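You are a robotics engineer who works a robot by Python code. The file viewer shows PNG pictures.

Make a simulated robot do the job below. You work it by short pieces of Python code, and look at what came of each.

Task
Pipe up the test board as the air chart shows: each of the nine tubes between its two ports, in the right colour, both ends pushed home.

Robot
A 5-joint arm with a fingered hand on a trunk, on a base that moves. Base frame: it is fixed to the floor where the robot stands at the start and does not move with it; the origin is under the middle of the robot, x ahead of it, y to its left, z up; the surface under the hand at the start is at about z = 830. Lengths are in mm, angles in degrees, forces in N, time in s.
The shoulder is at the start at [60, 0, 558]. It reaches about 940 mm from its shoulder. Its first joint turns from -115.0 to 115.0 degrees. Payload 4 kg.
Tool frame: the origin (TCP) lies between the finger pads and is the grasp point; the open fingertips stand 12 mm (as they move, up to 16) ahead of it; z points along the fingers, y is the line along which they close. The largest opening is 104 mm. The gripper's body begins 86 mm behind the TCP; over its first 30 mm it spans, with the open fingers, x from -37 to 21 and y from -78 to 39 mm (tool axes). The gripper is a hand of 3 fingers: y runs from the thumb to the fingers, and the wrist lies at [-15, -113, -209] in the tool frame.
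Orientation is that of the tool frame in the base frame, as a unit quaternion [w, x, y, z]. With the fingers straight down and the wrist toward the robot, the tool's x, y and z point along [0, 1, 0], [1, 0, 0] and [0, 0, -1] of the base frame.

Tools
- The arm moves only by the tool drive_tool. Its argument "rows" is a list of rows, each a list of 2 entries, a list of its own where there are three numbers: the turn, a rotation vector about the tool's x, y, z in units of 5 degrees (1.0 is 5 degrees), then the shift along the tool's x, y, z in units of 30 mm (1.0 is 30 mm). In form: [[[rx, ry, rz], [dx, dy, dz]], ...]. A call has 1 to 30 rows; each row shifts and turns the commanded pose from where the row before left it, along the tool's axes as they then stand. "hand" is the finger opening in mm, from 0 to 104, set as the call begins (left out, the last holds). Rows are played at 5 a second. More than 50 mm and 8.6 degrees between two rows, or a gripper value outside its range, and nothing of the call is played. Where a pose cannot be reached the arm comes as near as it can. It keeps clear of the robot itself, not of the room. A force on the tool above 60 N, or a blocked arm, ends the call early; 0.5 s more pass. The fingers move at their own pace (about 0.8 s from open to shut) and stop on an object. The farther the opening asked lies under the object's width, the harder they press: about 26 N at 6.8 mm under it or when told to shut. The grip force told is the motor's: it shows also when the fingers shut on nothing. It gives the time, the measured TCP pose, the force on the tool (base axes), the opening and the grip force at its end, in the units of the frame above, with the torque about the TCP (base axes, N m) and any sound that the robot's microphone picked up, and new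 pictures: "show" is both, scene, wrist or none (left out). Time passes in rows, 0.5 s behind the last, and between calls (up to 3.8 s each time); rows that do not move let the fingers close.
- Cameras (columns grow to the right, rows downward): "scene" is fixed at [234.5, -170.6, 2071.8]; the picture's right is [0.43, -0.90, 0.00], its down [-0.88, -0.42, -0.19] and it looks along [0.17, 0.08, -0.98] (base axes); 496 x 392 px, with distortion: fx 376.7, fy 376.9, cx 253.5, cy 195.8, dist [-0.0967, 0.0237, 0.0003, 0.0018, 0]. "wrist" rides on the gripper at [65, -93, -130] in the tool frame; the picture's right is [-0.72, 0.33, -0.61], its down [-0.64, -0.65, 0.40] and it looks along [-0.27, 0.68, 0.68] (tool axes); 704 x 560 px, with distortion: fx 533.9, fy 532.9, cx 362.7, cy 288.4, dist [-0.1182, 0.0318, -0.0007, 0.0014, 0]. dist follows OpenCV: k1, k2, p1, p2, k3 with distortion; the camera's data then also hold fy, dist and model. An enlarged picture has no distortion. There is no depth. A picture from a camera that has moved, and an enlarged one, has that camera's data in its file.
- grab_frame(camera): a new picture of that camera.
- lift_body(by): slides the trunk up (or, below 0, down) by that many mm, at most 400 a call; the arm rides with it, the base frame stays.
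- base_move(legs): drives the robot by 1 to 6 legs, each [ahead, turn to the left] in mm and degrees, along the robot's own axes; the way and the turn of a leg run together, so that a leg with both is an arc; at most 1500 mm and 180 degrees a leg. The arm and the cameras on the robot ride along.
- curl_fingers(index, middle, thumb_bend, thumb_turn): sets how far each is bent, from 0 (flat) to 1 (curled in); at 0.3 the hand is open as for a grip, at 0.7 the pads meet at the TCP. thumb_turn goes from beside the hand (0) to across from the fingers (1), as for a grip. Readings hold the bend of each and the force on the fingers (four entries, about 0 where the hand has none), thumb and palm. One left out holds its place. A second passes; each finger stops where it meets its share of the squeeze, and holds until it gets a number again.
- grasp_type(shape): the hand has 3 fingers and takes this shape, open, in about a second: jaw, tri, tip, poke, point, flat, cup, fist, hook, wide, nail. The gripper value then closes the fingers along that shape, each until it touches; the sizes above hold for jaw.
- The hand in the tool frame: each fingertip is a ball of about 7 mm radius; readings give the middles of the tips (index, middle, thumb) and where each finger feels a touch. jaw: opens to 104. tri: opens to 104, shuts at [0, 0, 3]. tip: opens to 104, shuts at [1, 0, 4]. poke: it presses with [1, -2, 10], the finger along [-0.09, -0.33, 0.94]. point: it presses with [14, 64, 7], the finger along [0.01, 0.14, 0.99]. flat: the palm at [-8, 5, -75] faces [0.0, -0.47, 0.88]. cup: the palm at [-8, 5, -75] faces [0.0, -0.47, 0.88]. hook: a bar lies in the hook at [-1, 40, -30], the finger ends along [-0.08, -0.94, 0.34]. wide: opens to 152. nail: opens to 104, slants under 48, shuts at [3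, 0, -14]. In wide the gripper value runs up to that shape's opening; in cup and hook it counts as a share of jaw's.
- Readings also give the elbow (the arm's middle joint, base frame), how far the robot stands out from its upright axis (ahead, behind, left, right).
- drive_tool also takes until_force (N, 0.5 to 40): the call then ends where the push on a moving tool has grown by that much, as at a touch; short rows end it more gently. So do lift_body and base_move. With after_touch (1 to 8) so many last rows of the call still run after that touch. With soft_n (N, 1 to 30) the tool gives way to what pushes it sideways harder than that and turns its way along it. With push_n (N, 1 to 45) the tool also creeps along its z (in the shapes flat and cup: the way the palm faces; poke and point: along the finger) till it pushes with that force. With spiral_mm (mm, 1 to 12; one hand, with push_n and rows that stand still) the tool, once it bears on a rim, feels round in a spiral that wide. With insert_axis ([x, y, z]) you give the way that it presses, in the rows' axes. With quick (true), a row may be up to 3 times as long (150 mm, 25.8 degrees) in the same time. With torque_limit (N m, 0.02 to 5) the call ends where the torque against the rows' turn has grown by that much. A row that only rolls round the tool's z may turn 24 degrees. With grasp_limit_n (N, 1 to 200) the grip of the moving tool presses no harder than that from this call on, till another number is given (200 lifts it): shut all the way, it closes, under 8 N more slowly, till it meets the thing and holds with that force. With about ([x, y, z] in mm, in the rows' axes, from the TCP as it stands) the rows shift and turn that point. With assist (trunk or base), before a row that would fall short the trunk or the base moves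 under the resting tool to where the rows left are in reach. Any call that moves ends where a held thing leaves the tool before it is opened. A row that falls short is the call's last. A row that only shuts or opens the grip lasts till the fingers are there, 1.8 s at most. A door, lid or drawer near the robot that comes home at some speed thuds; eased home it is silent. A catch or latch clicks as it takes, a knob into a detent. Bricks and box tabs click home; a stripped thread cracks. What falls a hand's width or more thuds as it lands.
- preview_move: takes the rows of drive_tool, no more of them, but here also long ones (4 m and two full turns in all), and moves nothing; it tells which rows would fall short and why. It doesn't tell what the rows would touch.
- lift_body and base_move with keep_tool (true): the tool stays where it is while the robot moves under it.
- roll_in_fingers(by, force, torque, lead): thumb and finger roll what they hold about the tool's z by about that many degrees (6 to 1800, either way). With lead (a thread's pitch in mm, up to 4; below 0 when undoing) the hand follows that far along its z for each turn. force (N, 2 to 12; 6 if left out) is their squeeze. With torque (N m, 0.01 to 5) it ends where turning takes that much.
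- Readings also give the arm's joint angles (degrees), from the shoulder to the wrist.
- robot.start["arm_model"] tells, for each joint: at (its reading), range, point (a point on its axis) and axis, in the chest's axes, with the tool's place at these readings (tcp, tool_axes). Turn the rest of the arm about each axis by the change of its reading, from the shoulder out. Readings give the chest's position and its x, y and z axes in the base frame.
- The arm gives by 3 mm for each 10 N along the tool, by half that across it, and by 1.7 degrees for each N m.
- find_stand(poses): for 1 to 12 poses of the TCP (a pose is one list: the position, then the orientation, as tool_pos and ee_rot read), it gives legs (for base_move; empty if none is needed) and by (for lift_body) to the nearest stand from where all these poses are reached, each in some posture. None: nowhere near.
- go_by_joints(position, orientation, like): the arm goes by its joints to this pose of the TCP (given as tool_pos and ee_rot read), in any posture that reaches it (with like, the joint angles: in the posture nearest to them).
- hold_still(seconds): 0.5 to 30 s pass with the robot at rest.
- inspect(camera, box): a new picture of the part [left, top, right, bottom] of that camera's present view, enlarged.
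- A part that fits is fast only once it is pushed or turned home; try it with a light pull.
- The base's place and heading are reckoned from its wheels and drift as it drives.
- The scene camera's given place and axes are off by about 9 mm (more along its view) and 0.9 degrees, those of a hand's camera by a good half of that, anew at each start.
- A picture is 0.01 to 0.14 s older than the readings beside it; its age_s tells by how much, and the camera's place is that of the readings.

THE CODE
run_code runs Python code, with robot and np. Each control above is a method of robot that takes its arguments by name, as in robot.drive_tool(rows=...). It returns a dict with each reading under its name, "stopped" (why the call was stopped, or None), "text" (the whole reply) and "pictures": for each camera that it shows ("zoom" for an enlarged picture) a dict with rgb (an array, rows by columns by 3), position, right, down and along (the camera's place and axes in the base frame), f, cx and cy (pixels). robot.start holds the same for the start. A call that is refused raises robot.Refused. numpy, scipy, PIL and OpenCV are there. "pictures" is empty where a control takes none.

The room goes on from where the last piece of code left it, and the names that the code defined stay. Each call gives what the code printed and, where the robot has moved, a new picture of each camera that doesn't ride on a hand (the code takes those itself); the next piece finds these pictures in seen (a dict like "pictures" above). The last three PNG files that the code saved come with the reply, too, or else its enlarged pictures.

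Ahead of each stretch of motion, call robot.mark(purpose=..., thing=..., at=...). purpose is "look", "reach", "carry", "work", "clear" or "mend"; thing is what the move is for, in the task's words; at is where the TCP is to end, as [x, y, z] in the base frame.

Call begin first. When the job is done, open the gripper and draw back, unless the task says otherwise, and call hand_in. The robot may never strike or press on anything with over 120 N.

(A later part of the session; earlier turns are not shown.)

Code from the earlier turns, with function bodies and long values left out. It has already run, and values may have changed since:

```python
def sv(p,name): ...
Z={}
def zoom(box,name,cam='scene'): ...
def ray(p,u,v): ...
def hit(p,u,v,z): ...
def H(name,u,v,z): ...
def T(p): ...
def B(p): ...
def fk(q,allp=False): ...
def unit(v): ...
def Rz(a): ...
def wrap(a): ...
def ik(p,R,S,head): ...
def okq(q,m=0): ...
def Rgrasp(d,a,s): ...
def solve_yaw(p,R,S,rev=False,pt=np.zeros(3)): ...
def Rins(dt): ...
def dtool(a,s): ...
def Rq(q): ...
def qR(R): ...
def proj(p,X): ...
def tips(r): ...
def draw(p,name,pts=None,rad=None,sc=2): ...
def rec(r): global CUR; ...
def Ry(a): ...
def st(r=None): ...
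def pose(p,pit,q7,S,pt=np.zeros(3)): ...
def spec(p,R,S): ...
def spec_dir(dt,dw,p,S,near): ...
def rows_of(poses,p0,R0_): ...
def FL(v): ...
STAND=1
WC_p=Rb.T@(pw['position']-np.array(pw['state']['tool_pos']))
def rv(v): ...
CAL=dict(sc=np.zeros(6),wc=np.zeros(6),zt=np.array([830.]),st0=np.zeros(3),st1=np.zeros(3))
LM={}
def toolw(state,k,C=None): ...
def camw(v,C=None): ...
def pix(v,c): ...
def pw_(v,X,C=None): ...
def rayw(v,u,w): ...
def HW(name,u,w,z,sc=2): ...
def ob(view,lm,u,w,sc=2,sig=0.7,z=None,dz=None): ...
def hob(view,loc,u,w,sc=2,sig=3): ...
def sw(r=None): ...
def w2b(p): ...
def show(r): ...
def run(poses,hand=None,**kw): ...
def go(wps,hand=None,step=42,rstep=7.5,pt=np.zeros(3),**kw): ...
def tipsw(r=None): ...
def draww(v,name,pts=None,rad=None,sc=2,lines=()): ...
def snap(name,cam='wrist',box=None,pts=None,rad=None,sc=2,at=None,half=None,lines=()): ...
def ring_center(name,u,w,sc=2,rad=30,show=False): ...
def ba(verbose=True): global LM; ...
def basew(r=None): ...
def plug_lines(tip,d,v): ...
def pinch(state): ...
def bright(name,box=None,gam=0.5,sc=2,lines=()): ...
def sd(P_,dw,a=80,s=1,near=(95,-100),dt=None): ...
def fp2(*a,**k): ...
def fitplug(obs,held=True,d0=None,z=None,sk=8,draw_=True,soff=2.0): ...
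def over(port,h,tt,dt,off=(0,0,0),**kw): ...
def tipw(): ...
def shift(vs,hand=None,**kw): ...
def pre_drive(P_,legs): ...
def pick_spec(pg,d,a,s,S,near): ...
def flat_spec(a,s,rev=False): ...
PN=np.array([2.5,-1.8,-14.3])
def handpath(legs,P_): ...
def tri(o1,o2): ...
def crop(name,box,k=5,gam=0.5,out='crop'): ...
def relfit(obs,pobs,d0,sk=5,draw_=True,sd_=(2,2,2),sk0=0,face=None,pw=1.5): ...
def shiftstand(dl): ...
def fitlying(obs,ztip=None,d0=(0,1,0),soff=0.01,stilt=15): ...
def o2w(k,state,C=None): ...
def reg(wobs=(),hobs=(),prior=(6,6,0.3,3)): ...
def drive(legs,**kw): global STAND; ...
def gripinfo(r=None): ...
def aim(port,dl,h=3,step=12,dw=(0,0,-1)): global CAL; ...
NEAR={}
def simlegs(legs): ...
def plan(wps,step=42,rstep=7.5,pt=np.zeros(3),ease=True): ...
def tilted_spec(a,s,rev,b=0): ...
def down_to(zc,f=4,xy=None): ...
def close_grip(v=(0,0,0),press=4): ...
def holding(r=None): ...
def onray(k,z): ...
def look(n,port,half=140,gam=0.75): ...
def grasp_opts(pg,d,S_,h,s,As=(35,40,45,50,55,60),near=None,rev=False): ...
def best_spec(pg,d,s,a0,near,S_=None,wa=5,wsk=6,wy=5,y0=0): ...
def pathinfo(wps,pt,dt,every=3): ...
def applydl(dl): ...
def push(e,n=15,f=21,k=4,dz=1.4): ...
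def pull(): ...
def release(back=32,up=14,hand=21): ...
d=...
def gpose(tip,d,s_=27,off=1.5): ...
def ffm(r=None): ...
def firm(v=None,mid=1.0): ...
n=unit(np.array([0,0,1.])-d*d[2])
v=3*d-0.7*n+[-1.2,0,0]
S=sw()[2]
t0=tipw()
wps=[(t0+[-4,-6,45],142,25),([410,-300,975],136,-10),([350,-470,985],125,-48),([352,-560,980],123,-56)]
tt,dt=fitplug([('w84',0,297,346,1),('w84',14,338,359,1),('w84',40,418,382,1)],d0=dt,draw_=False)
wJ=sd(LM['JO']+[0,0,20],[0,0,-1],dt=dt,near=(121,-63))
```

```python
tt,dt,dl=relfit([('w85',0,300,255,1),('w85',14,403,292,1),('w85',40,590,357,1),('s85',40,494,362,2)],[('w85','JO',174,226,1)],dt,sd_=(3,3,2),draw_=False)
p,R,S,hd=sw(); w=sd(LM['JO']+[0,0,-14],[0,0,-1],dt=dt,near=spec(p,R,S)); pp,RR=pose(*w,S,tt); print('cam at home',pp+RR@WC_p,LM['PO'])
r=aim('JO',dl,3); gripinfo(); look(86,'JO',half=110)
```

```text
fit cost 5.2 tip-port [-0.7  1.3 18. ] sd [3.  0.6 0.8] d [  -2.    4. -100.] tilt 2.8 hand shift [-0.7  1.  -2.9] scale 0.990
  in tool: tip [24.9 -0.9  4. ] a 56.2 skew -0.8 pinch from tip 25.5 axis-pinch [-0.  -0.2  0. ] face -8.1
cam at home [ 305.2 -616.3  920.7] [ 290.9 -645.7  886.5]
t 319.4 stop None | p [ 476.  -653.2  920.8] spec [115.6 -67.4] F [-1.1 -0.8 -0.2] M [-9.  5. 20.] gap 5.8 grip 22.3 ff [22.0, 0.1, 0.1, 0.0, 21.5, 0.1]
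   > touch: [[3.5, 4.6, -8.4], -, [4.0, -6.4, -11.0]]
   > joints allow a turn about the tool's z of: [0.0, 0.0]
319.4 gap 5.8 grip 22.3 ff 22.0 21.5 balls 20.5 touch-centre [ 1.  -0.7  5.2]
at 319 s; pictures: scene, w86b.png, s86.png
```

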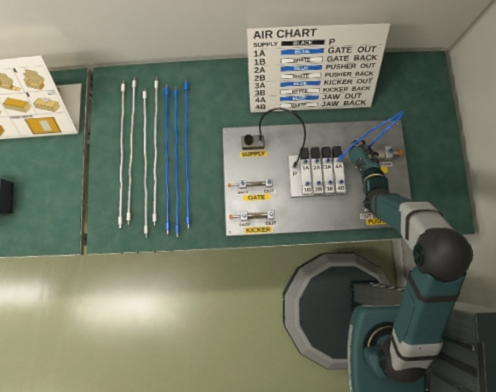

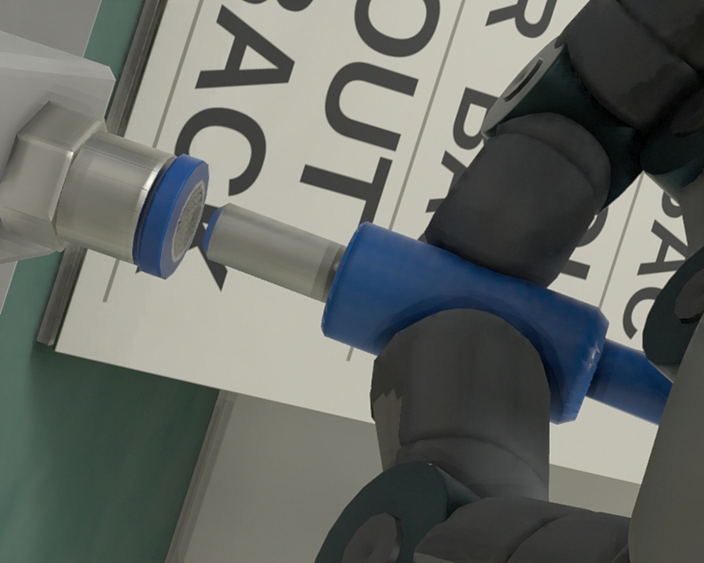

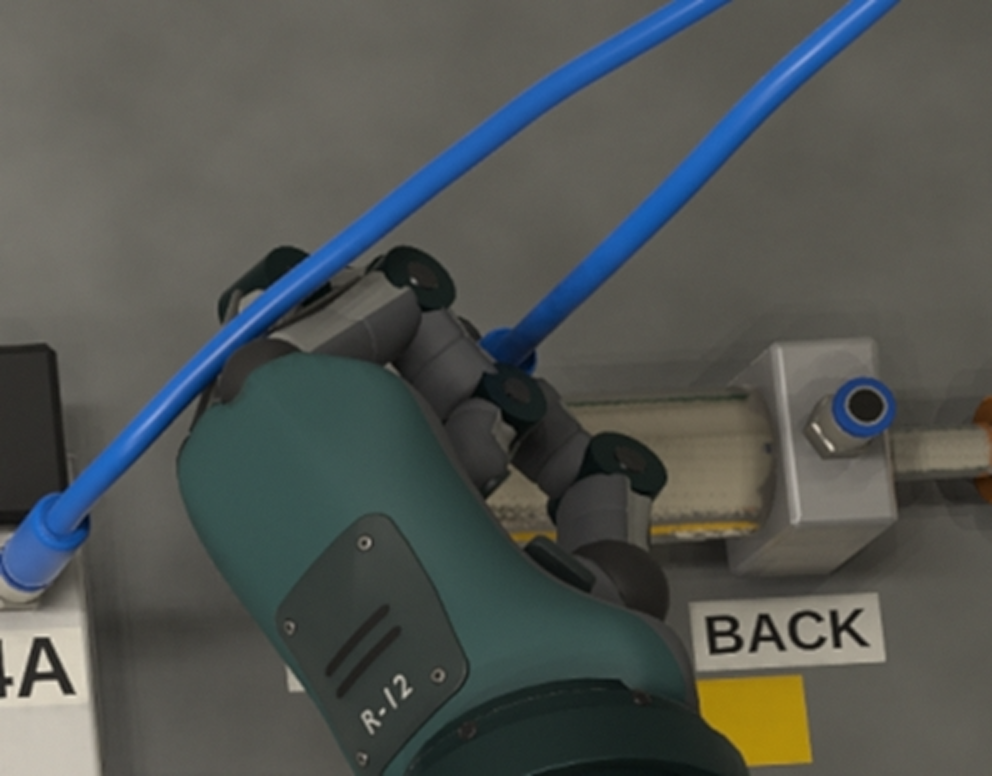

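```python
tt,dt,dl=relfit([('w86',0,213,231,1),('w86',14,342,277,1),('w86',40,583,366,1),('s86',40,509,355,2)],[('w86','JO',190,219,1)],dt,sd_=(2,2,2),draw_=False)
def enter(port,dl,n=8):
    applydl(dl); e=LM[port]-tipw(); print(e)
    robot.mark(purpose='work',thing='tube, push plug into '+port,at=w2b(sw()[0]+e+[0,0,-14]))
    r=shift([[e[0],e[1],-0.5]]+[[e[0],e[1],-0.5-1.3*i] for i in range(1,n+1)],until_force=4); gripinfo(); print('tip',tipw()-LM[port],'pinch',sw()[0]+sw()[1]@pinch(CUR)-LM[port]); return r
r=enter('JO',dl); look(87,'JO',half=110)
```

```text
fit cost 0.7 tip-port [ 1.1 -0.5  2.4] sd [2.7 0.5 0.6] d [  -1.    2. -100.] tilt 1.4 hand shift [-0.1 -0.3 -0.7] scale 0.991
  in tool: tip [25.2 -0.6  3.9] a 57.8 skew -0.6 pinch from tip 25.4 axis-pinch [-0.   0.6  0.1] face -6.9
[-1.1  0.5 -2.4]
t 321.5 stop stopped in row 8: the force on the tool changed by as much as was asked; the commanded pose now lies on the row's line, as far along as the tool got | p [ 475.  -651.4  911.8] spec [115.7 -67.3] F [ 0.1 -1.7 -0.3] M [ -6. -31.  30.] gap 5.7 grip 23.0 ff [22.0, 0.0, 0.0, 0.0, 22.9, 0.0]
   > touch: [[2.9, 5.2, -8.6], -, [4.5, -5.4, -10.3]]
   > joints allow a turn about the tool's z of: [0.0, 0.0]
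   > stopped in row 8: the force on the tool changed by as much as was asked; the commanded pose now lies on the row's line, as far along as the tool got
321.5 gap 5.7 grip 23.0 ff 22.0 22.9 balls 20.5 touch-centre [1.  0.1 5.4]
tip [ 0.1  1.7 -5.8] pinch [ 0.8  1.1 19.5]
at 322 s; pictures: scene, w87b.png, s87.png
```

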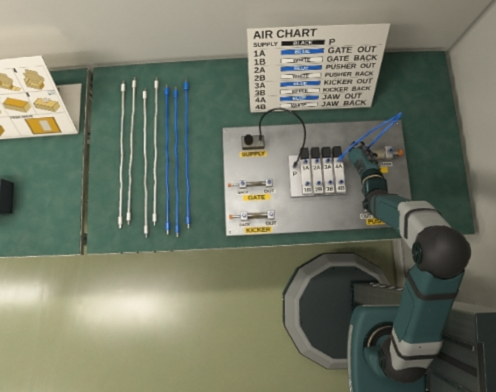

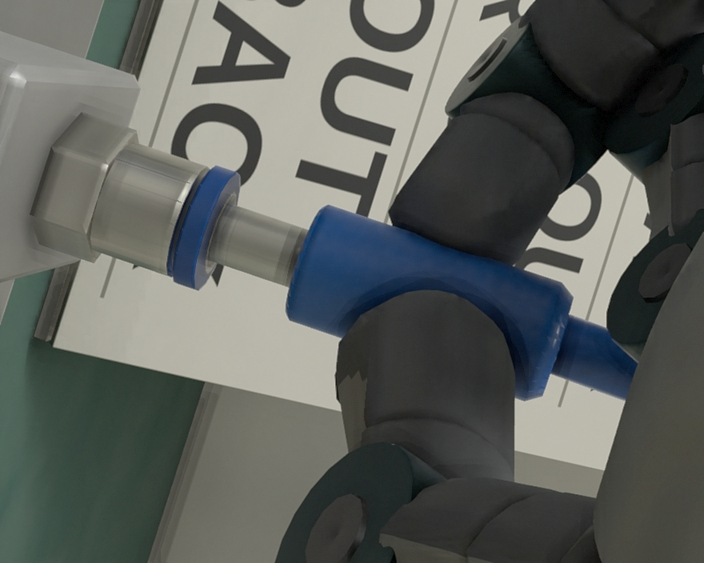

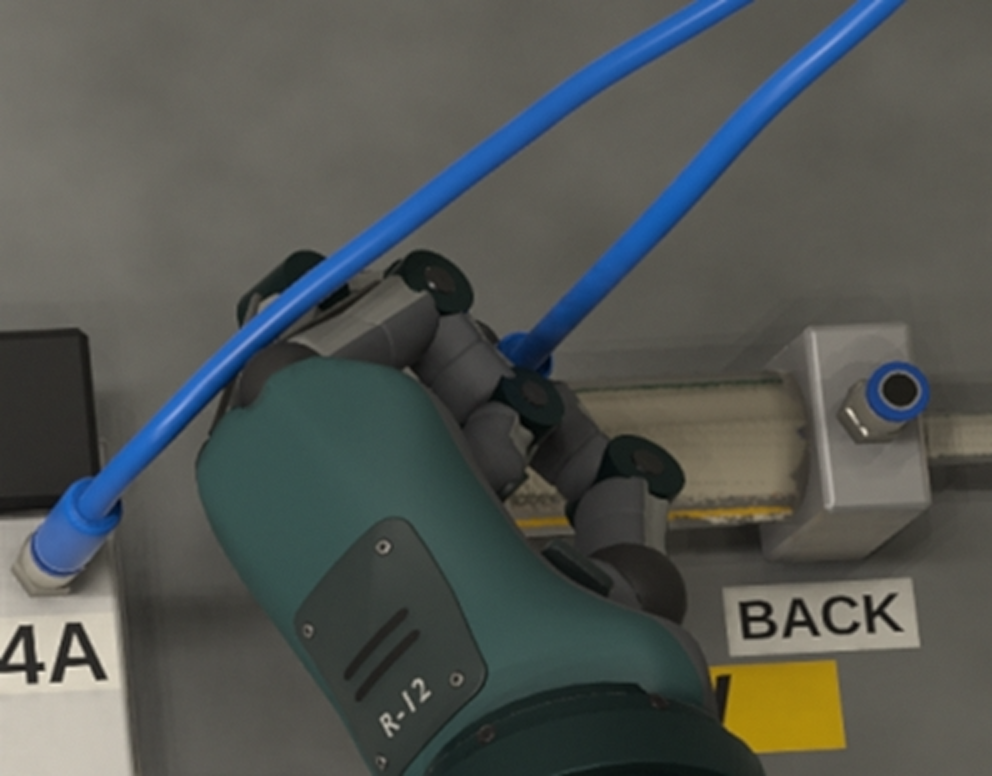

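```python
r=push([-0.3,-0.8],n=12); print(tipw()-LM['JO']); look(88,'JO',half=110)
```

```text
t 324.4 stop None | p [ 473.8 -652.1  901.3] spec [115.5 -67.3] F [-0.3 -1.  11.5] M [52. 74.  0.] gap 5.7 grip 23.2 ff [23.2, 0.0, 0.0, 0.1, 24.1, 0.1]
   > touch: [[1.7, 5.2, -10.1], -, [2.8, -6.3, -10.8]]
   > joints allow a turn about the tool's z of: [0.0, 0.0]
   > heard: snap
324.4 gap 5.7 grip 23.2 ff 23.2 24.1 balls 21.3 touch-centre [ 0.7 -0.1  4.2]
[ -1.    1.  -16.4]
at 325 s; pictures: scene, w88b.png, s88.png
```

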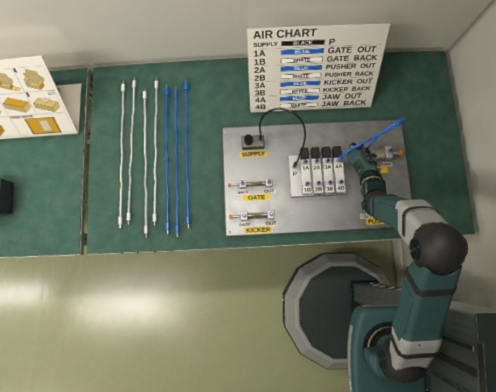

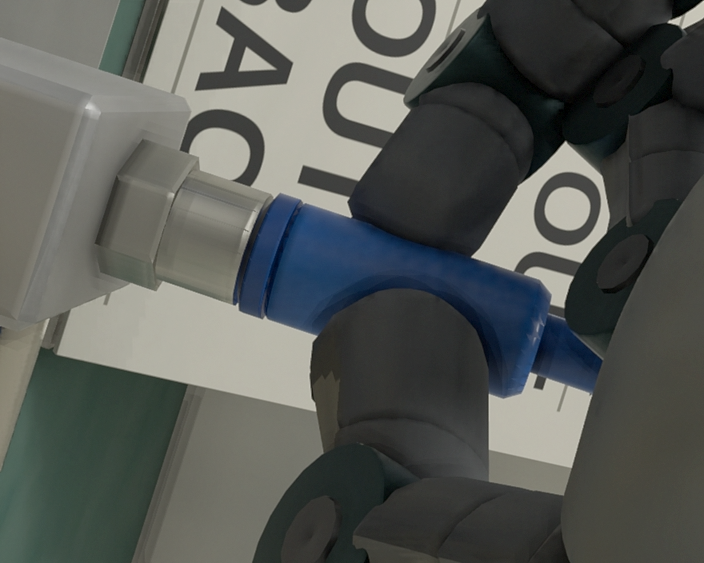

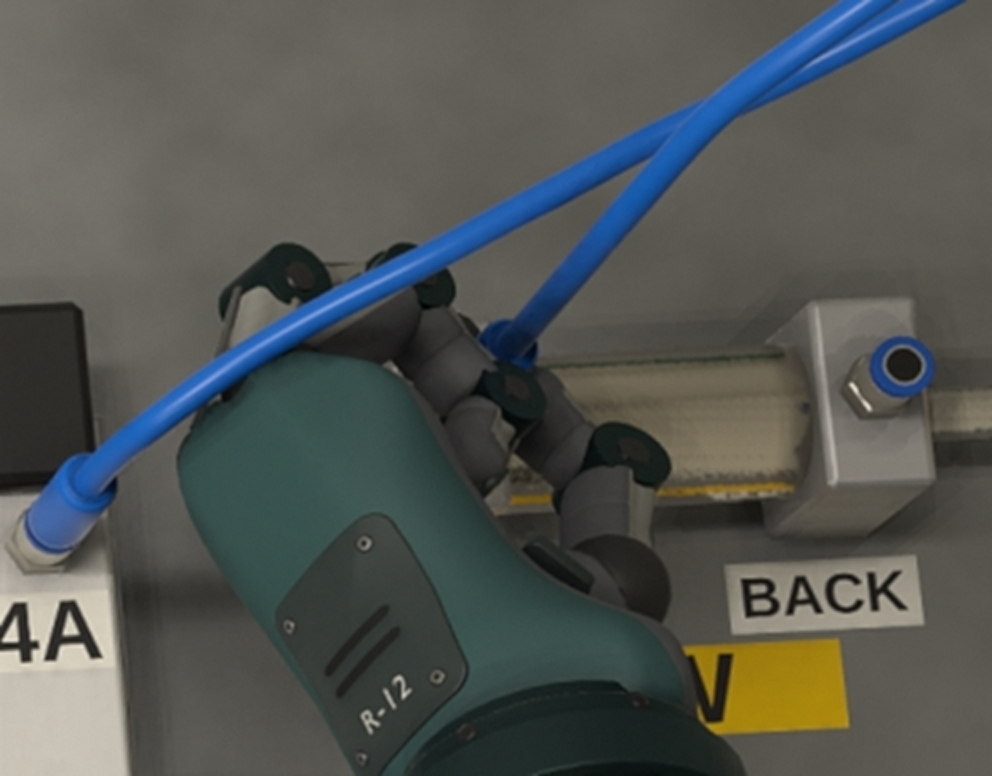

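```python
def release(az,back=40,up=10,hand=21):
    p,R,S,hd=sw(); h0=-unit(np.r_[R[:2,2],0]); h=np.array([np.cos(np.radians(az)),np.sin(np.radians(az)),0])
    robot.mark(purpose='clear',thing='tube plug',at=w2b(p+back*h+[0,0,up]))
    r=shift([[0,0,-1.5],[0,0,-2],[0,0,-2]],hand=hand)
    return shift([h0*6+[0,0,1],h0*14+h*(back-16)*0.3+[0,0,up*0.5],h0*16+h*(back-16)+[0,0,up]])
r=pull(); snap('w89z',at=LM['JO']+[0,0,8],half=80,sc=None); bright('w89z',sc=1,gam=0.7)
r=release(185,back=50)
snap('s89o','scene',box=[80,60,440,260])
```

```text
t 325.9 stop None | p [ 474.8 -653.1  903.4] spec [115.5 -67.5] F [ 0.5  1.7 -9.9] M [-139. -130.   30.] gap 5.2 grip 22.8 ff [22.0, 0.0, 0.0, 0.0, 22.3, 0.0]
   > mean force: [-0.26, 0.33, -9.59]
   > touch: [[5.5, 5.4, -9.9], -, [5.6, -6.9, -11.5]]
   > joints allow a turn about the tool's z of: [0.0, 0.0]
t 327.0 stop None | p [ 474.1 -653.3  905.4] spec [115.7 -67.2] F [-0.2 -0.1 -0.7] M [ 17. -32.  10.] gap 23.1 grip 0.1 ff [0.0, 0.0, 0.1, 0.1, 0.0, 0.0]
   > joints allow a turn about the tool's z of: [0.0, 0.0]
t 328.2 stop None | p [ 428.5 -646.2  916.2] spec [115.5 -67.2] F [ 0.7  0.5 -0.9] M [-17.  32. -20.] gap 21.4 grip 0.2 ff [0.0, 0.0, 0.0, 0.0, 0.1, 0.0]
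   > joints allow a turn about the tool's z of: [0.0, 0.0]
at 328 s; pictures: scene, w89zb.png, s89o.png
```

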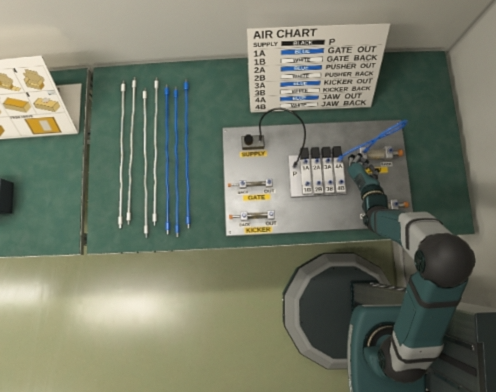

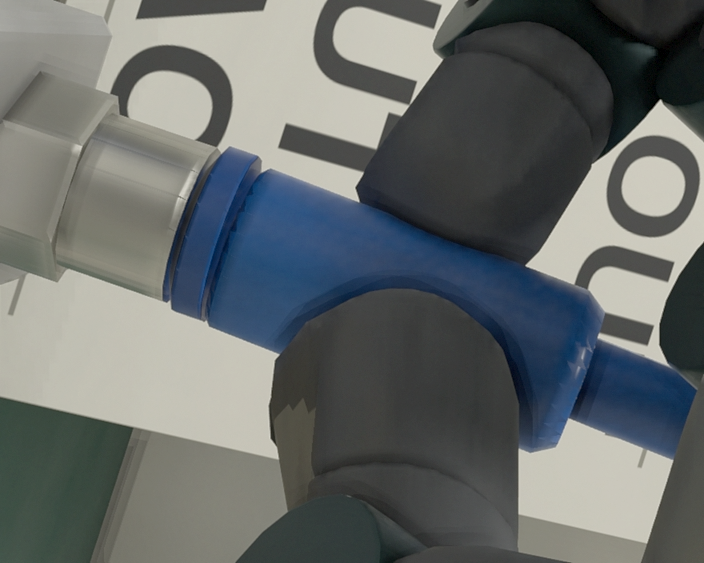

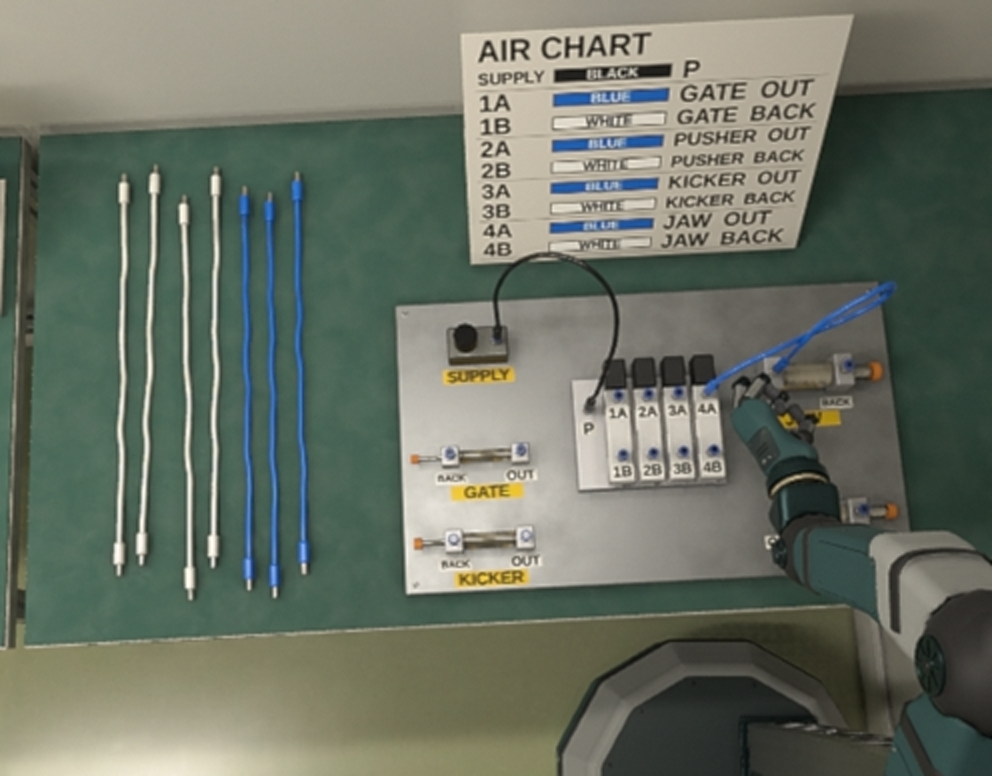

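```python
from scipy.optimize import least_squares
def legs_to(xy,h,rev=False):
    c0,h0=basew(); D=np.linalg.norm(np.array(xy)-c0)*(-1 if rev else 1)
    def L(v): return [[v[0],v[1]],[v[0],wrap(h-h0)-v[1]]]
    def f(v):
        c,hh=c0.copy(),h0
        for d_,a in L(v):
            ch=d_*np.sinc(a/360); c=c+ch*np.array([np.cos(np.radians(hh+a/2)),np.sin(np.radians(hh+a/2))]); hh+=a
        return c-xy
    v=least_squares(f,[D/2,0]).x; return [[round(float(a),1),round(float(b),1)] for a,b in L(v)]
snap('s90','scene',at=[275,60,837],half=50)
legs=legs_to([-88,325],63); print(legs,simlegs(legs))
c,h,S1,_=simlegs(legs); S1=np.r_[S1,1129]
pg=np.array([256,83,839.]); d=np.array([-1.,0,0]); v=best_spec(pg,d,1,50,flat_spec(50,1,True),S_=S1,wy=2); print(ik(*pose(pg,*v,S1,PN),S1,h))
print(handpath(legs,[190,-690,990]))
```

```text
[[505.0, 15.7], [505.0, -38.9]] (array([-88.2, 325.1]), np.float64(63.0), array([-61. , 378.5]), ('edge gap', 97, 'leg/wall gap', 9))
spec [ 234.  -122.1] a, skew, y tilt [46.8  8.8 -0.6] q [ 124.8   72.7   62.2   99.1 -122.1] cam [304.    0.1 969.6] wrist [417.7  -3.6 969.9]
(array([ 101.6,   72.7,   62.2,   99.1, -122.1]), np.float64(8.152472648385404e-15))
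[[ 189.4 -395.5  990. ]
 [ 148.6 -103.9  990. ]
 [ 142.4   43.2  990. ]
 [ 185.5  184.   990. ]]
at 328 s; pictures: s90.png
```

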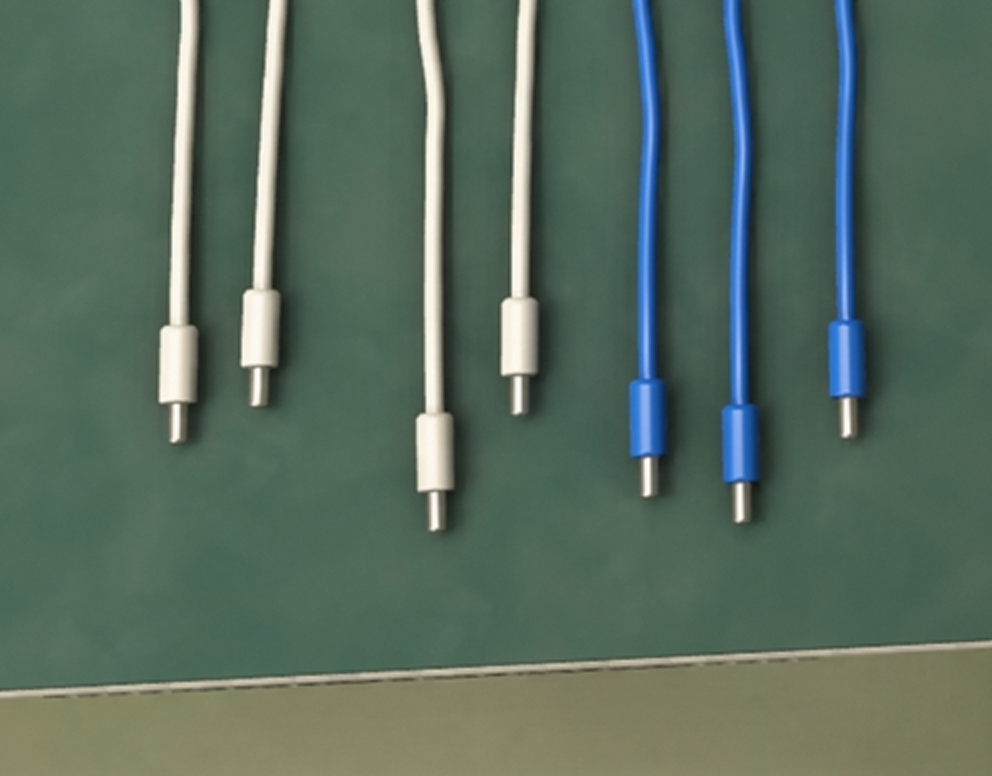

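```python
legs=legs_to([-125,345],66); print(legs,simlegs(legs))
c,h,S1,_=simlegs(legs); S1=np.r_[S1,1129]
pg=np.array([256,83,839.]); fs=best_spec(pg,d,1,50,flat_spec(50,1,True),S_=S1,wy=2); print(ik(*pose(pg,*fs,S1,PN),S1,h))
Ph=np.array([205,-700,985.]); print(handpath(legs,Ph))
robot.mark(purpose='reach',thing='white tube for 4B',at=w2b(pose(pg,*fs,S1,PN)[0]))
wps=[([360,-655,960],128,-70),(Ph,175,-95)]
pathinfo(wps,PN,dtool(50,1))
r=go(wps,pt=PN,hand=22)
r=drive(legs)
snap('s91','scene',box=[60,150,240,290],pts=tipsw()[[0,2]],rad=7); snap('w91',sc=1)
```

```text
[[514.6, 18.5], [514.6, -38.7]] (array([-125.5,  345.1]), np.float64(66.0), array([-101.1,  399.9]), ('edge gap', 124, 'leg/wall gap', 46))
spec [ 234.2 -121.8] a, skew, y tilt [46.5  9.7 -0.6] q [ 123.8   82.7   41.   110.5 -121.8] cam [305.8   1.1 969.6] wrist [419.5  -1.1 969.3]
(array([ 103.6,   82.7,   41. ,  110.5, -121.8]), np.float64(-2.830844648982114e-17))
[[ 202.1 -390.8  985. ]
 [ 149.5  -86.1  985. ]
 [ 133.    60.3  985. ]
 [ 165.9  204.   985. ]]
pt [ 340.1 -660.8  964.9] spec [133. -72.] plug az -152 el -76 y az 47 el -13 cam [ 191. -631. 1022.] wr [ 197. -630. 1136.] J [ 90.  16. 139. -23.]
pt [ 264.8 -682.6  979.4] spec [154. -80.] plug az -161 el -56 y az 56 el -29 cam [ 144. -657. 1085.] wr [ 189. -648. 1189.] J [ 94.   6. 139.   8.]
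pt [ 210.  -698.5  984.9] spec [173. -93.] plug az -158 el -37 y az 77 el -37 cam [ 128. -688. 1124.] wr [ 203. -668. 1208.] J [ 97.   6. 136.  31.]
pt [ 205. -700.  985.] spec [175. -95.] plug az -157 el -35 y az 80 el -37 cam [ 129. -692. 1128.] wr [ 206. -670. 1208.] J [ 97.   6. 135.  34.]
10 rows
t 331.3 stop None | p [ 209.8 -710.1  970.9] spec [175.1 -96.1] F [ 0.3 -0.4  0.6] M [-36.  -3.   0.] gap 21.4 grip 0.0 ff [0.0, 0.1, 0.0, 0.0, 0.0, 0.0]
   > joints allow a turn about the tool's z of: [20.0, -10.0]
plan (array([-125.5,  345.1]), np.float64(66.0), array([-101.1,  399.9]), ('edge gap', 124, 'leg/wall gap', 46))
t 337.1 stop None | p [165.6 167.9 971.7] spec [175.  -96.3] F [-0.2 -0.5  0.3] M [-9.  5. 30.] gap 21.4 grip 0.0 ff [0.0, 0.1, 0.0, 0.0, 0.1, 0.0]
(array([-124.6,  325.4]), np.float64(65.31079873194044))
at 337 s; pictures: scene, s91.png, w91.png
```

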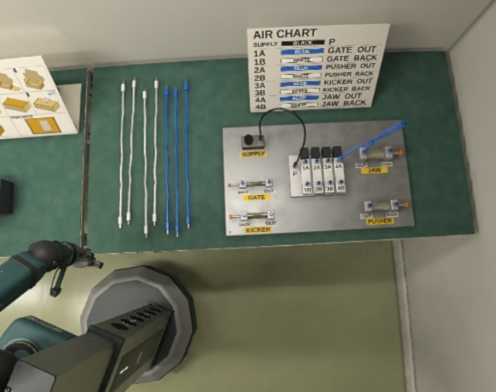

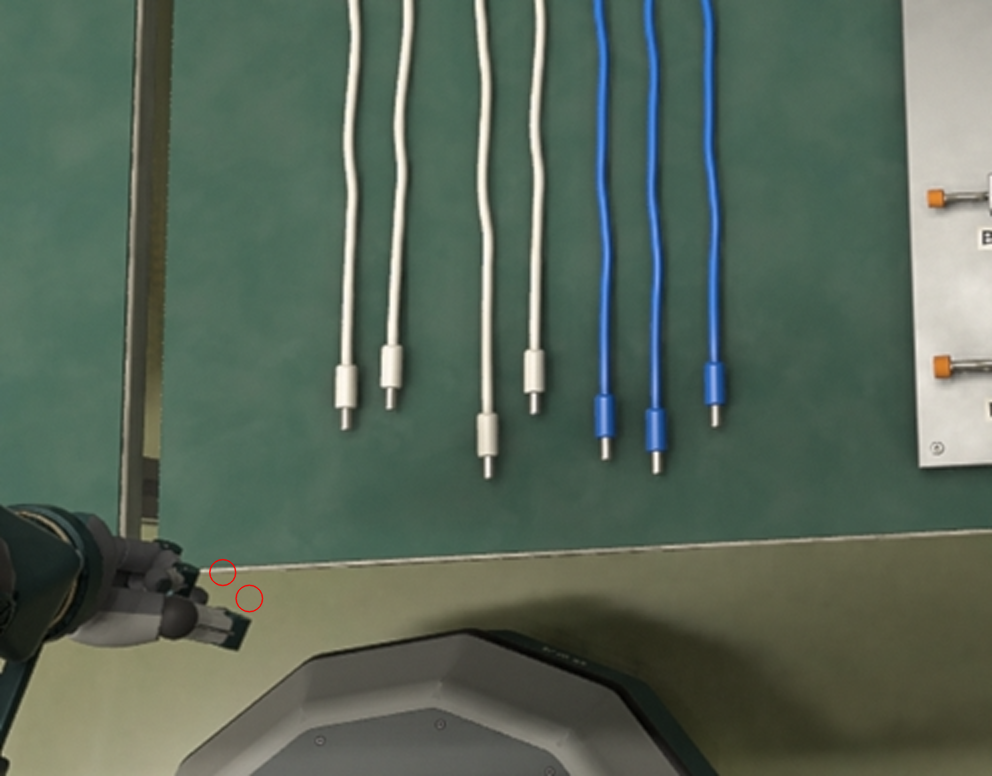

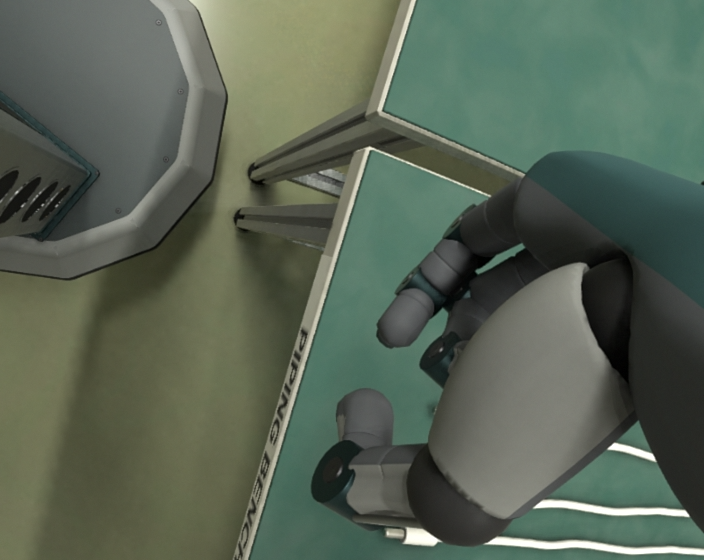

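```python
for k,(t_,r_) in dict(w1=((178,442),(179,326)),w2=((259,405),(262,291)),w3=((437,530),(435,413)),w4=((519,414),(520,298)),b1=((649,496),(647,380)),b2=((742,521),(739,405)),b3=((849,437),(846,321))).items():
    NEAR[k]=(HW('s90',*t_,837),HW('s90',*r_,837))
tip,rear=NEAR['w3']; d=unit(tip-rear); print(tip,d,pw_(Z['w91'],tip))
reg(wobs=[('w91',tip,386,532,1)],hobs=[('s91',2,212,600)],prior=(30,30,0.3,2))
pg=tip-27*d+[0,0,2]; fs=best_spec(pg,d,1,51,flat_spec(50,1,True),wy=2)
wps=[([205,140,945],205,-112),(pg+[0,0,32],*fs)]
pathinfo(wps,PN,dtool(50,1))
```

```text
[228.7  82.  837. ] [-1. -0.  0.] [[339.7 466.1]]
reg: hand moved by [-17.1  28.6 -19.4] stand [  0.5  30.9  -3.2 -22.1] res [-9.5 -4.  -1.  11.2]
spec [ 233.4 -122.9] a, skew, y tilt [47.7  8.8 -0.6] q [ 102.3   84.5   33.2  115.8 -122.9] cam [303.1   0.1 970.2] wrist [416.8  -1.8 972.2]
WARN reach [247.7  82.8 858.7] [ 102.3   79.5   37.8  116.2 -122.9]

Traceback (most recent call last):
  File "code151", line 7, in <module>
    pathinfo(wps,PN,dtool(50,1))
    ~~~~~~~~^^^^^^^^^^^^^^^^^^^^
  File "code127", line 5, in pathinfo
    P=plan(wps,pt=pt)
  File "code83", line 19, in plan
    if b.getvalue(): print(b.getvalue()); raise RuntimeError('path out of reach')
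                                          ^^^^^^^^^^^^^^^^^^^^^^^^^^^^^^^^^^^^^^^
RuntimeError: path out of reach
at 337 s; pictures: none, as the robot has not moved
```

```python
print(CAL['st%d'%(STAND-1)]); k='st%d'%STAND; CAL[k]=np.array([10,20,CAL['st%d'%(STAND-1)][2],-1.5])
reg(wobs=[('w91',NEAR['w4'][0],386,532,1)],hobs=[('s91',2,212,600)],prior=(30,30,0.3,2))
print(basew(),sw()[2]); draww(Z['w91'],'w91f',sc=1,pts=[NEAR['w3'][0],NEAR['w4'][0],[184,285,831],[500,83,834],[450,140,834]])
fs=best_spec(pg,d,1,51,flat_spec(50,1,True),wy=2)
```

```text
[-21.9  -4.1  -2.1  -2.7]
reg: hand moved by [ 0.5 -6.3 -0.6] stand [11.8 16.  -2.6 -2.1] res [-2.4  0.5  1.4  2.5]
(array([-127.4,  344.5]), np.float64(64.85383014064436)) [-101.9  398.8 1128.2]
spec [ 233.5 -122.7] a, skew, y tilt [47.5  9.3 -0.6] q [ 102.4   81.6   42.6  109.3 -122.7] cam [304.1   0.6 970.1] wrist [417.8  -0.3 971.9]
at 337 s; pictures: w91f.png
```

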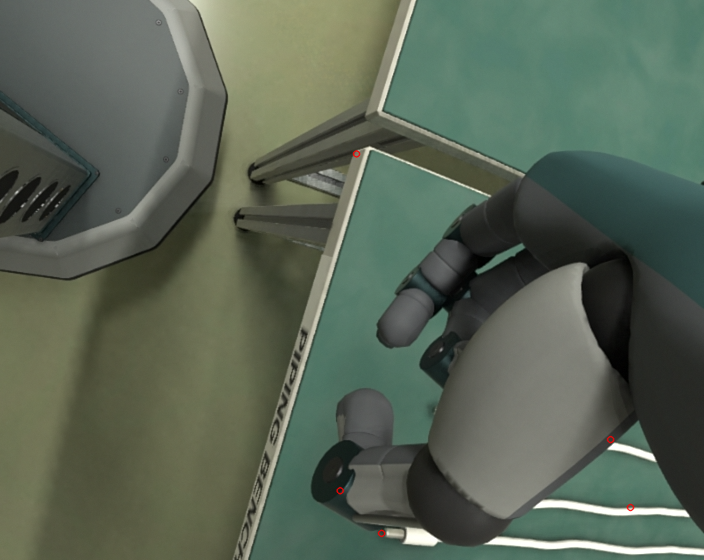

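```python
wps=[([210,140,935],207,-112),(pg+[0,0,24],*fs)]
r=go(wps,pt=PN,hand=21)
def lookp(n,pg,half=100):
    p,R,S,hd=sw(); g=p+R@PN
    snap('w%s'%n,at=(g+pg)/2,half=half,sc=None); bright('w%s'%n,sc=1,gam=0.8,lines=plug_lines(tip,d,Z['w%s'%n])); snap('s%s'%n,'scene',at=pg,half=28,pts=tipsw()[[0,2]],rad=7)
lookp(92,pg,115)
```

```text
t 339.6 stop None | p [247.8  83.1 849.5] spec [ 233.5 -122.9] F [-0.7  0.   0.8] M [  8. -27.  40.] gap 21.4 grip 0.0 ff [0.0, 0.0, 0.1, 0.0, 0.1, 0.0]
   > joints allow a turn about the tool's z of: [0.0, 0.0]
at 340 s; pictures: scene, w92b.png, s92.png
```

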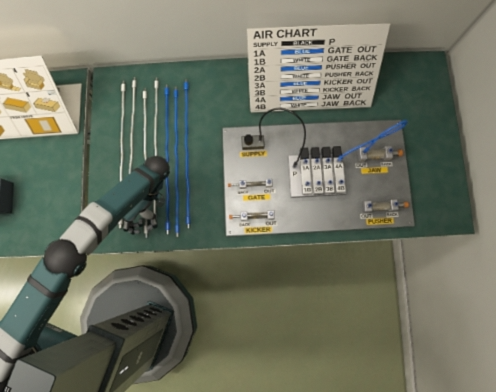

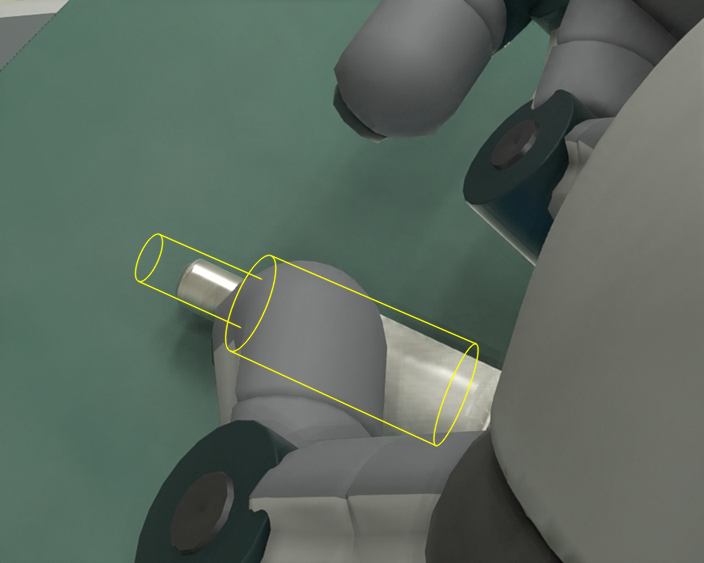

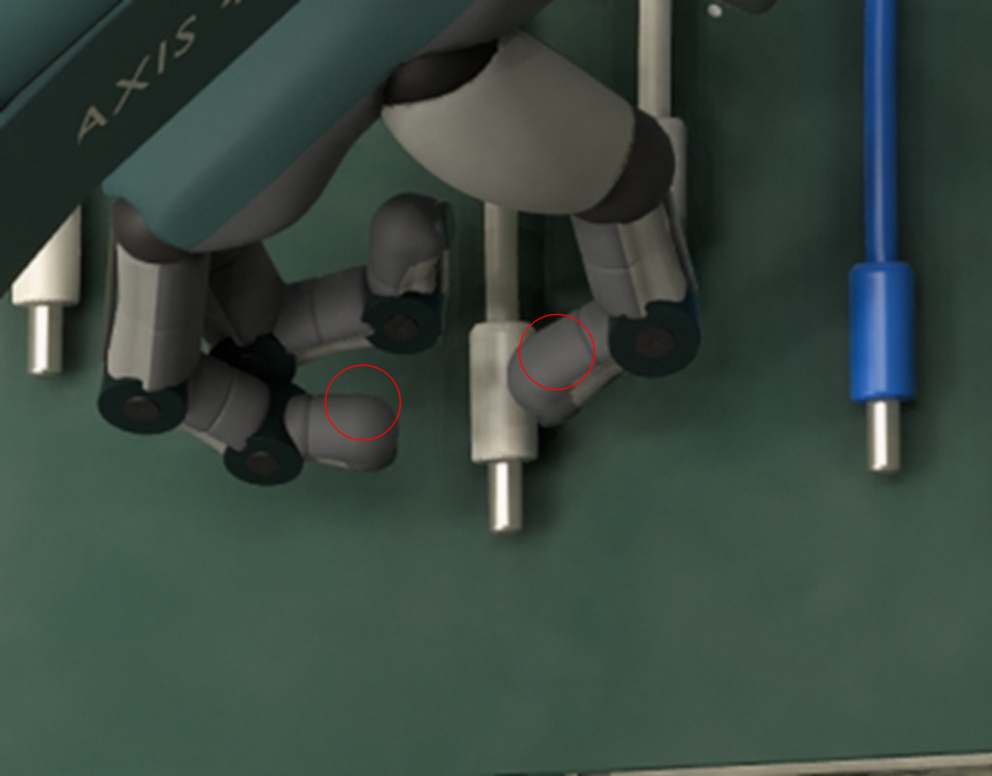

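```python
reg(wobs=[('w92',tip,190,280,1)],hobs=[('s92',0,360,432),('s92',2,545,378)],prior=(10,10,0.1,3))
pg=tip-26.5*d+[0,0,2]
def land(pg,fs,zc=833,f=3.5):
    global tt
    tt=PN.copy(); p,R,S,hd=sw(); g=p+R@PN
    r=go([([pg[0],pg[1],max(pg[2]+7,(g[2]+pg[2]+7)/2)],*fs),([pg[0],pg[1],pg[2]+7],*fs)],pt=PN,step=12)
    r=down_to(zc,f=f,xy=pg); print(tipsw()[[0,2]],sw()[0]+sw()[1]@PN); return r
r=land(pg,fs)
def lookg(n):
    p,R,S,hd=sw(); g=p+R@PN
    snap('w%s'%n,at=g,half=90,sc=None); bright('w%s'%n,sc=1,gam=0.8); snap('s%s'%n,'scene',at=g,half=25,pts=tipsw()[[0,2]],rad=7)
lookg(93)
```

```text
reg: hand moved by [-5.4  0.9  0.6] stand [ 6.3 16.8 -2.5 -1.5] res [-1.1  0.6 -1.1 -0.3  2.   0.8]
t 340.4 stop None | p [247.5  80.1 834.1] spec [ 233.8 -122.7] F [-0.2 -0.2  0.3] M [-9.  5.  0.] gap 21.4 grip 0.1 ff [0.1, 0.1, 0.0, 0.0, 0.0, 0.1]
   > joints allow a turn about the tool's z of: [0.0, 0.0]
t 341.9 stop stopped in row 5: the force on the tool changed by as much as was asked; the commanded pose now lies on the row's line, as far along as the tool got | p [246.7  83.  827.5] spec [ 233.7 -122.4] F [-0.9 -0.9  2.8] M [-79. -82. -10.] gap 21.2 grip 0.1 ff [0.0, 0.1, 0.0, 0.0, 3.3, 0.0]
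   > touch: [-, -, [-4.8, -31.8, -14.1]]
   > joints allow a turn about the tool's z of: [0.0, 0.0]
   > stopped in row 5: the force on the tool changed by as much as was asked; the commanded pose now lies on the row's line, as far along as the tool got
[[251.  102.3 837.4]
 [258.1  67.6 840.5]] [254.8  82.8 839.7]
at 342 s; pictures: scene, w93b.png, s93.png
```

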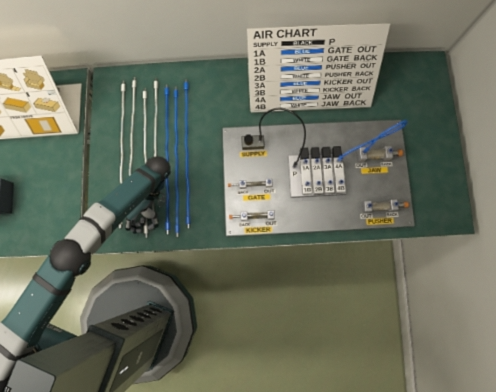

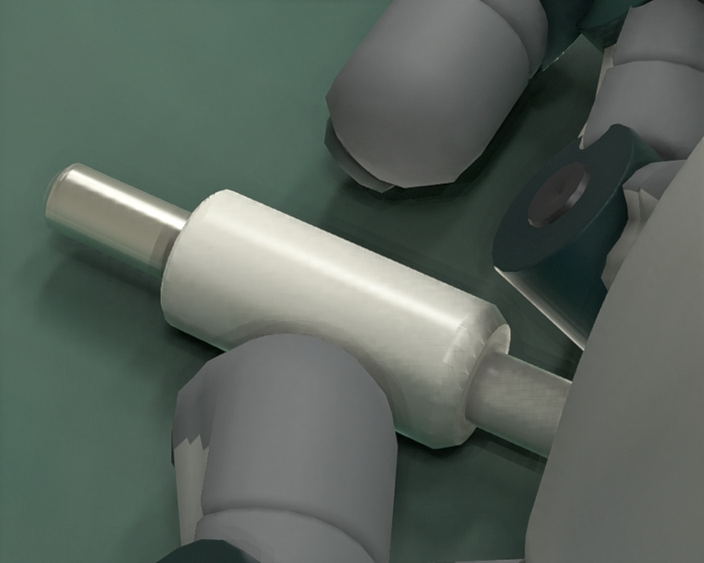

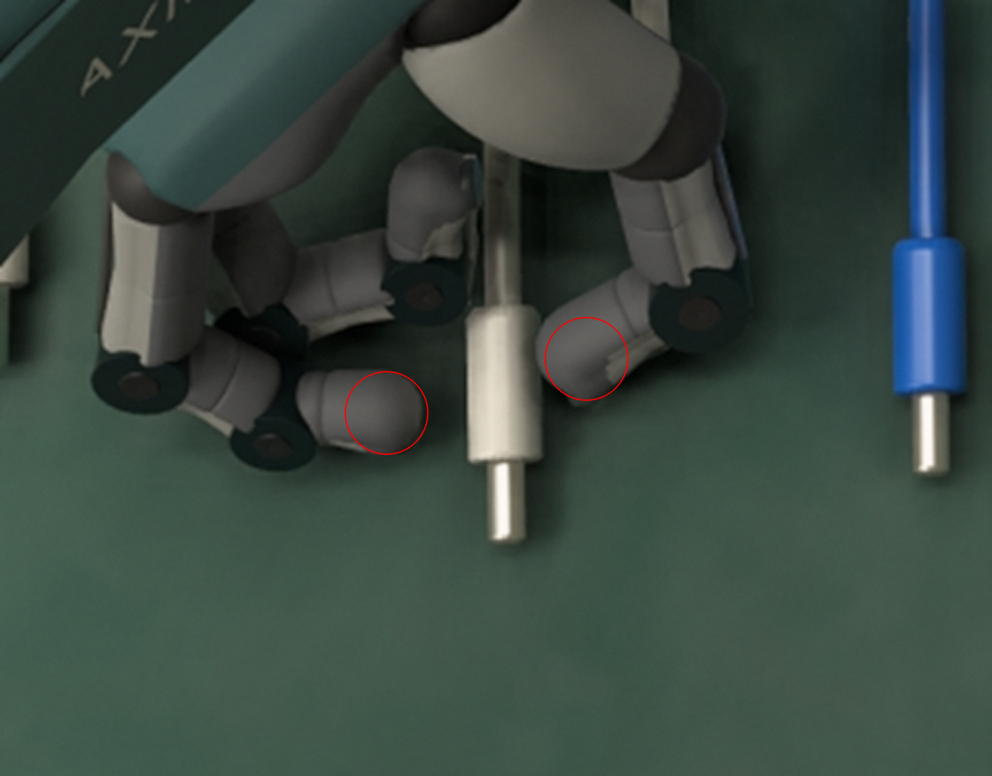

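```python
r=shift([[-2.5,-0.5,0.3],[-3.5,-1.5,-1.5],[-3.5,-2,-2.5]],hand=17); print(tipsw()[[0,2]])
lookg(94)
```

```text
t 343.1 stop None | p [244.2  81.7 825.7] spec [ 233.6 -122.8] F [2.6 1.8 4.5] M [-12. -85.  30.] gap 18.5 grip 0.0 ff [0.0, 2.1, 0.0, 0.0, 1.3, 0.0]
   > touch: [-, [-8.2, 1.1, -25.1], [-6.7, -30.5, -17.1]]
   > joints allow a turn about the tool's z of: [0.0, 0.0]
[[247.3  99.4 837.8]
 [254.1  65.6 839.7]]
at 343 s; pictures: scene, w94b.png, s94.png
```

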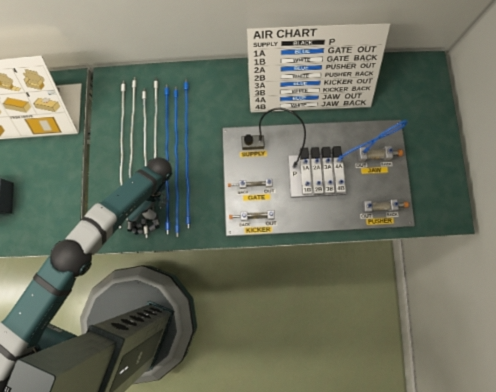

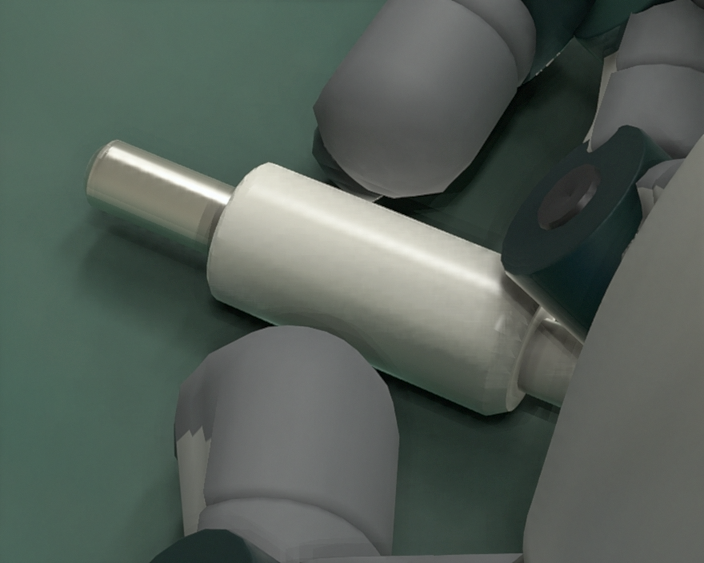

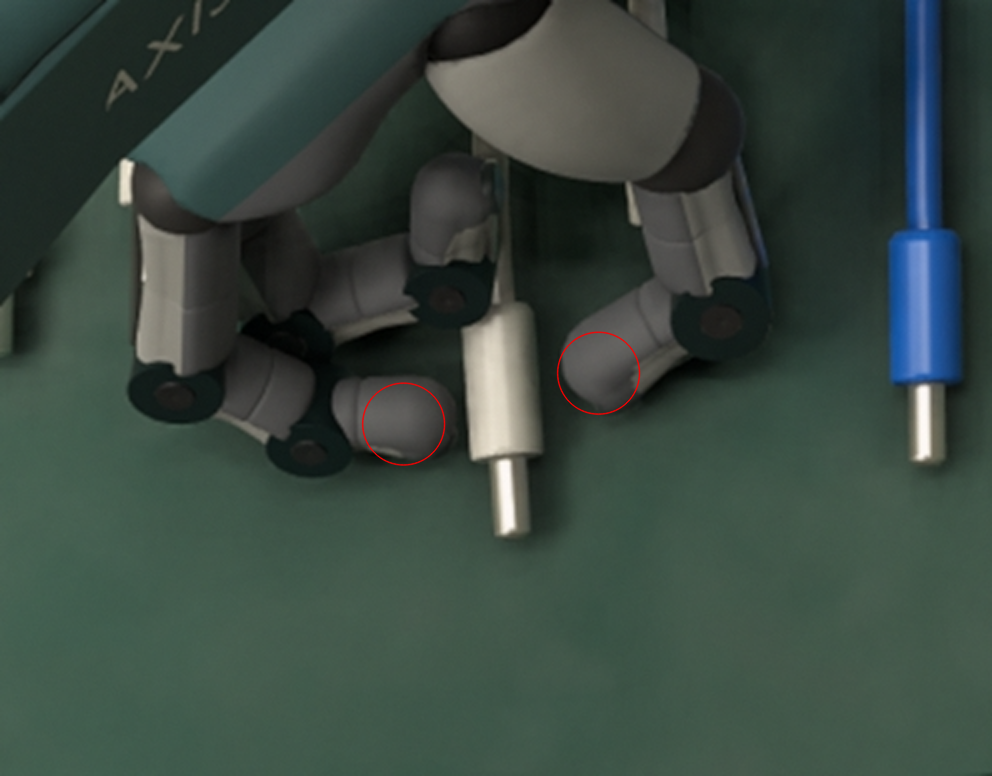

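```python
r=firm([0.8,0,-0.4]); show(CUR); lookg(95)
```

```text
t 345.9 stop None | p [243.5  81.5 825.3] spec [ 233.5 -122.8] F [-1.7  0.1  3.2] M [   1. -103.  -10.] gap 10.4 grip 18.1 ff [1.4, 0.5, 0.0, 0.1, 2.0, 0.0]
   > touch: [[3.3, 6.1, -12.9], [-7.4, 1.9, -25.2], [0.3, -10.5, -14.3]]
   > joints allow a turn about the tool's z of: [0.0, 0.0]
345.9 gap 10.4 grip 18.1 ff 1.4 2.0 balls 24.4 touch-centre [-1.5 -2.1  0.6]
346.4 gap 6.5 grip 23.3 ff 19.2 20.9 balls 21.8 touch-centre [ 1.5 -0.1  4. ]
347.4 gap 5.6 grip 21.9 ff 20.8 22.2 balls 21.1 touch-centre [1.8 0.4 4.3]
t 347.4 stop None | p [242.5  81.3 824.8] spec [ 233.7 -122.8] F [ 0.7 -1.1  1.6] M [ -2. -45. -50.] gap 5.6 grip 21.9 ff [20.8, 0.1, 0.1, 0.1, 22.2, 0.0]
   > mean force: [0.8, -0.87, 2.49]
   > touch: [[6.1, 5.1, -9.1], -, [4.9, -7.8, -12.1]]
at 347 s; pictures: scene, w95b.png, s95.png
```

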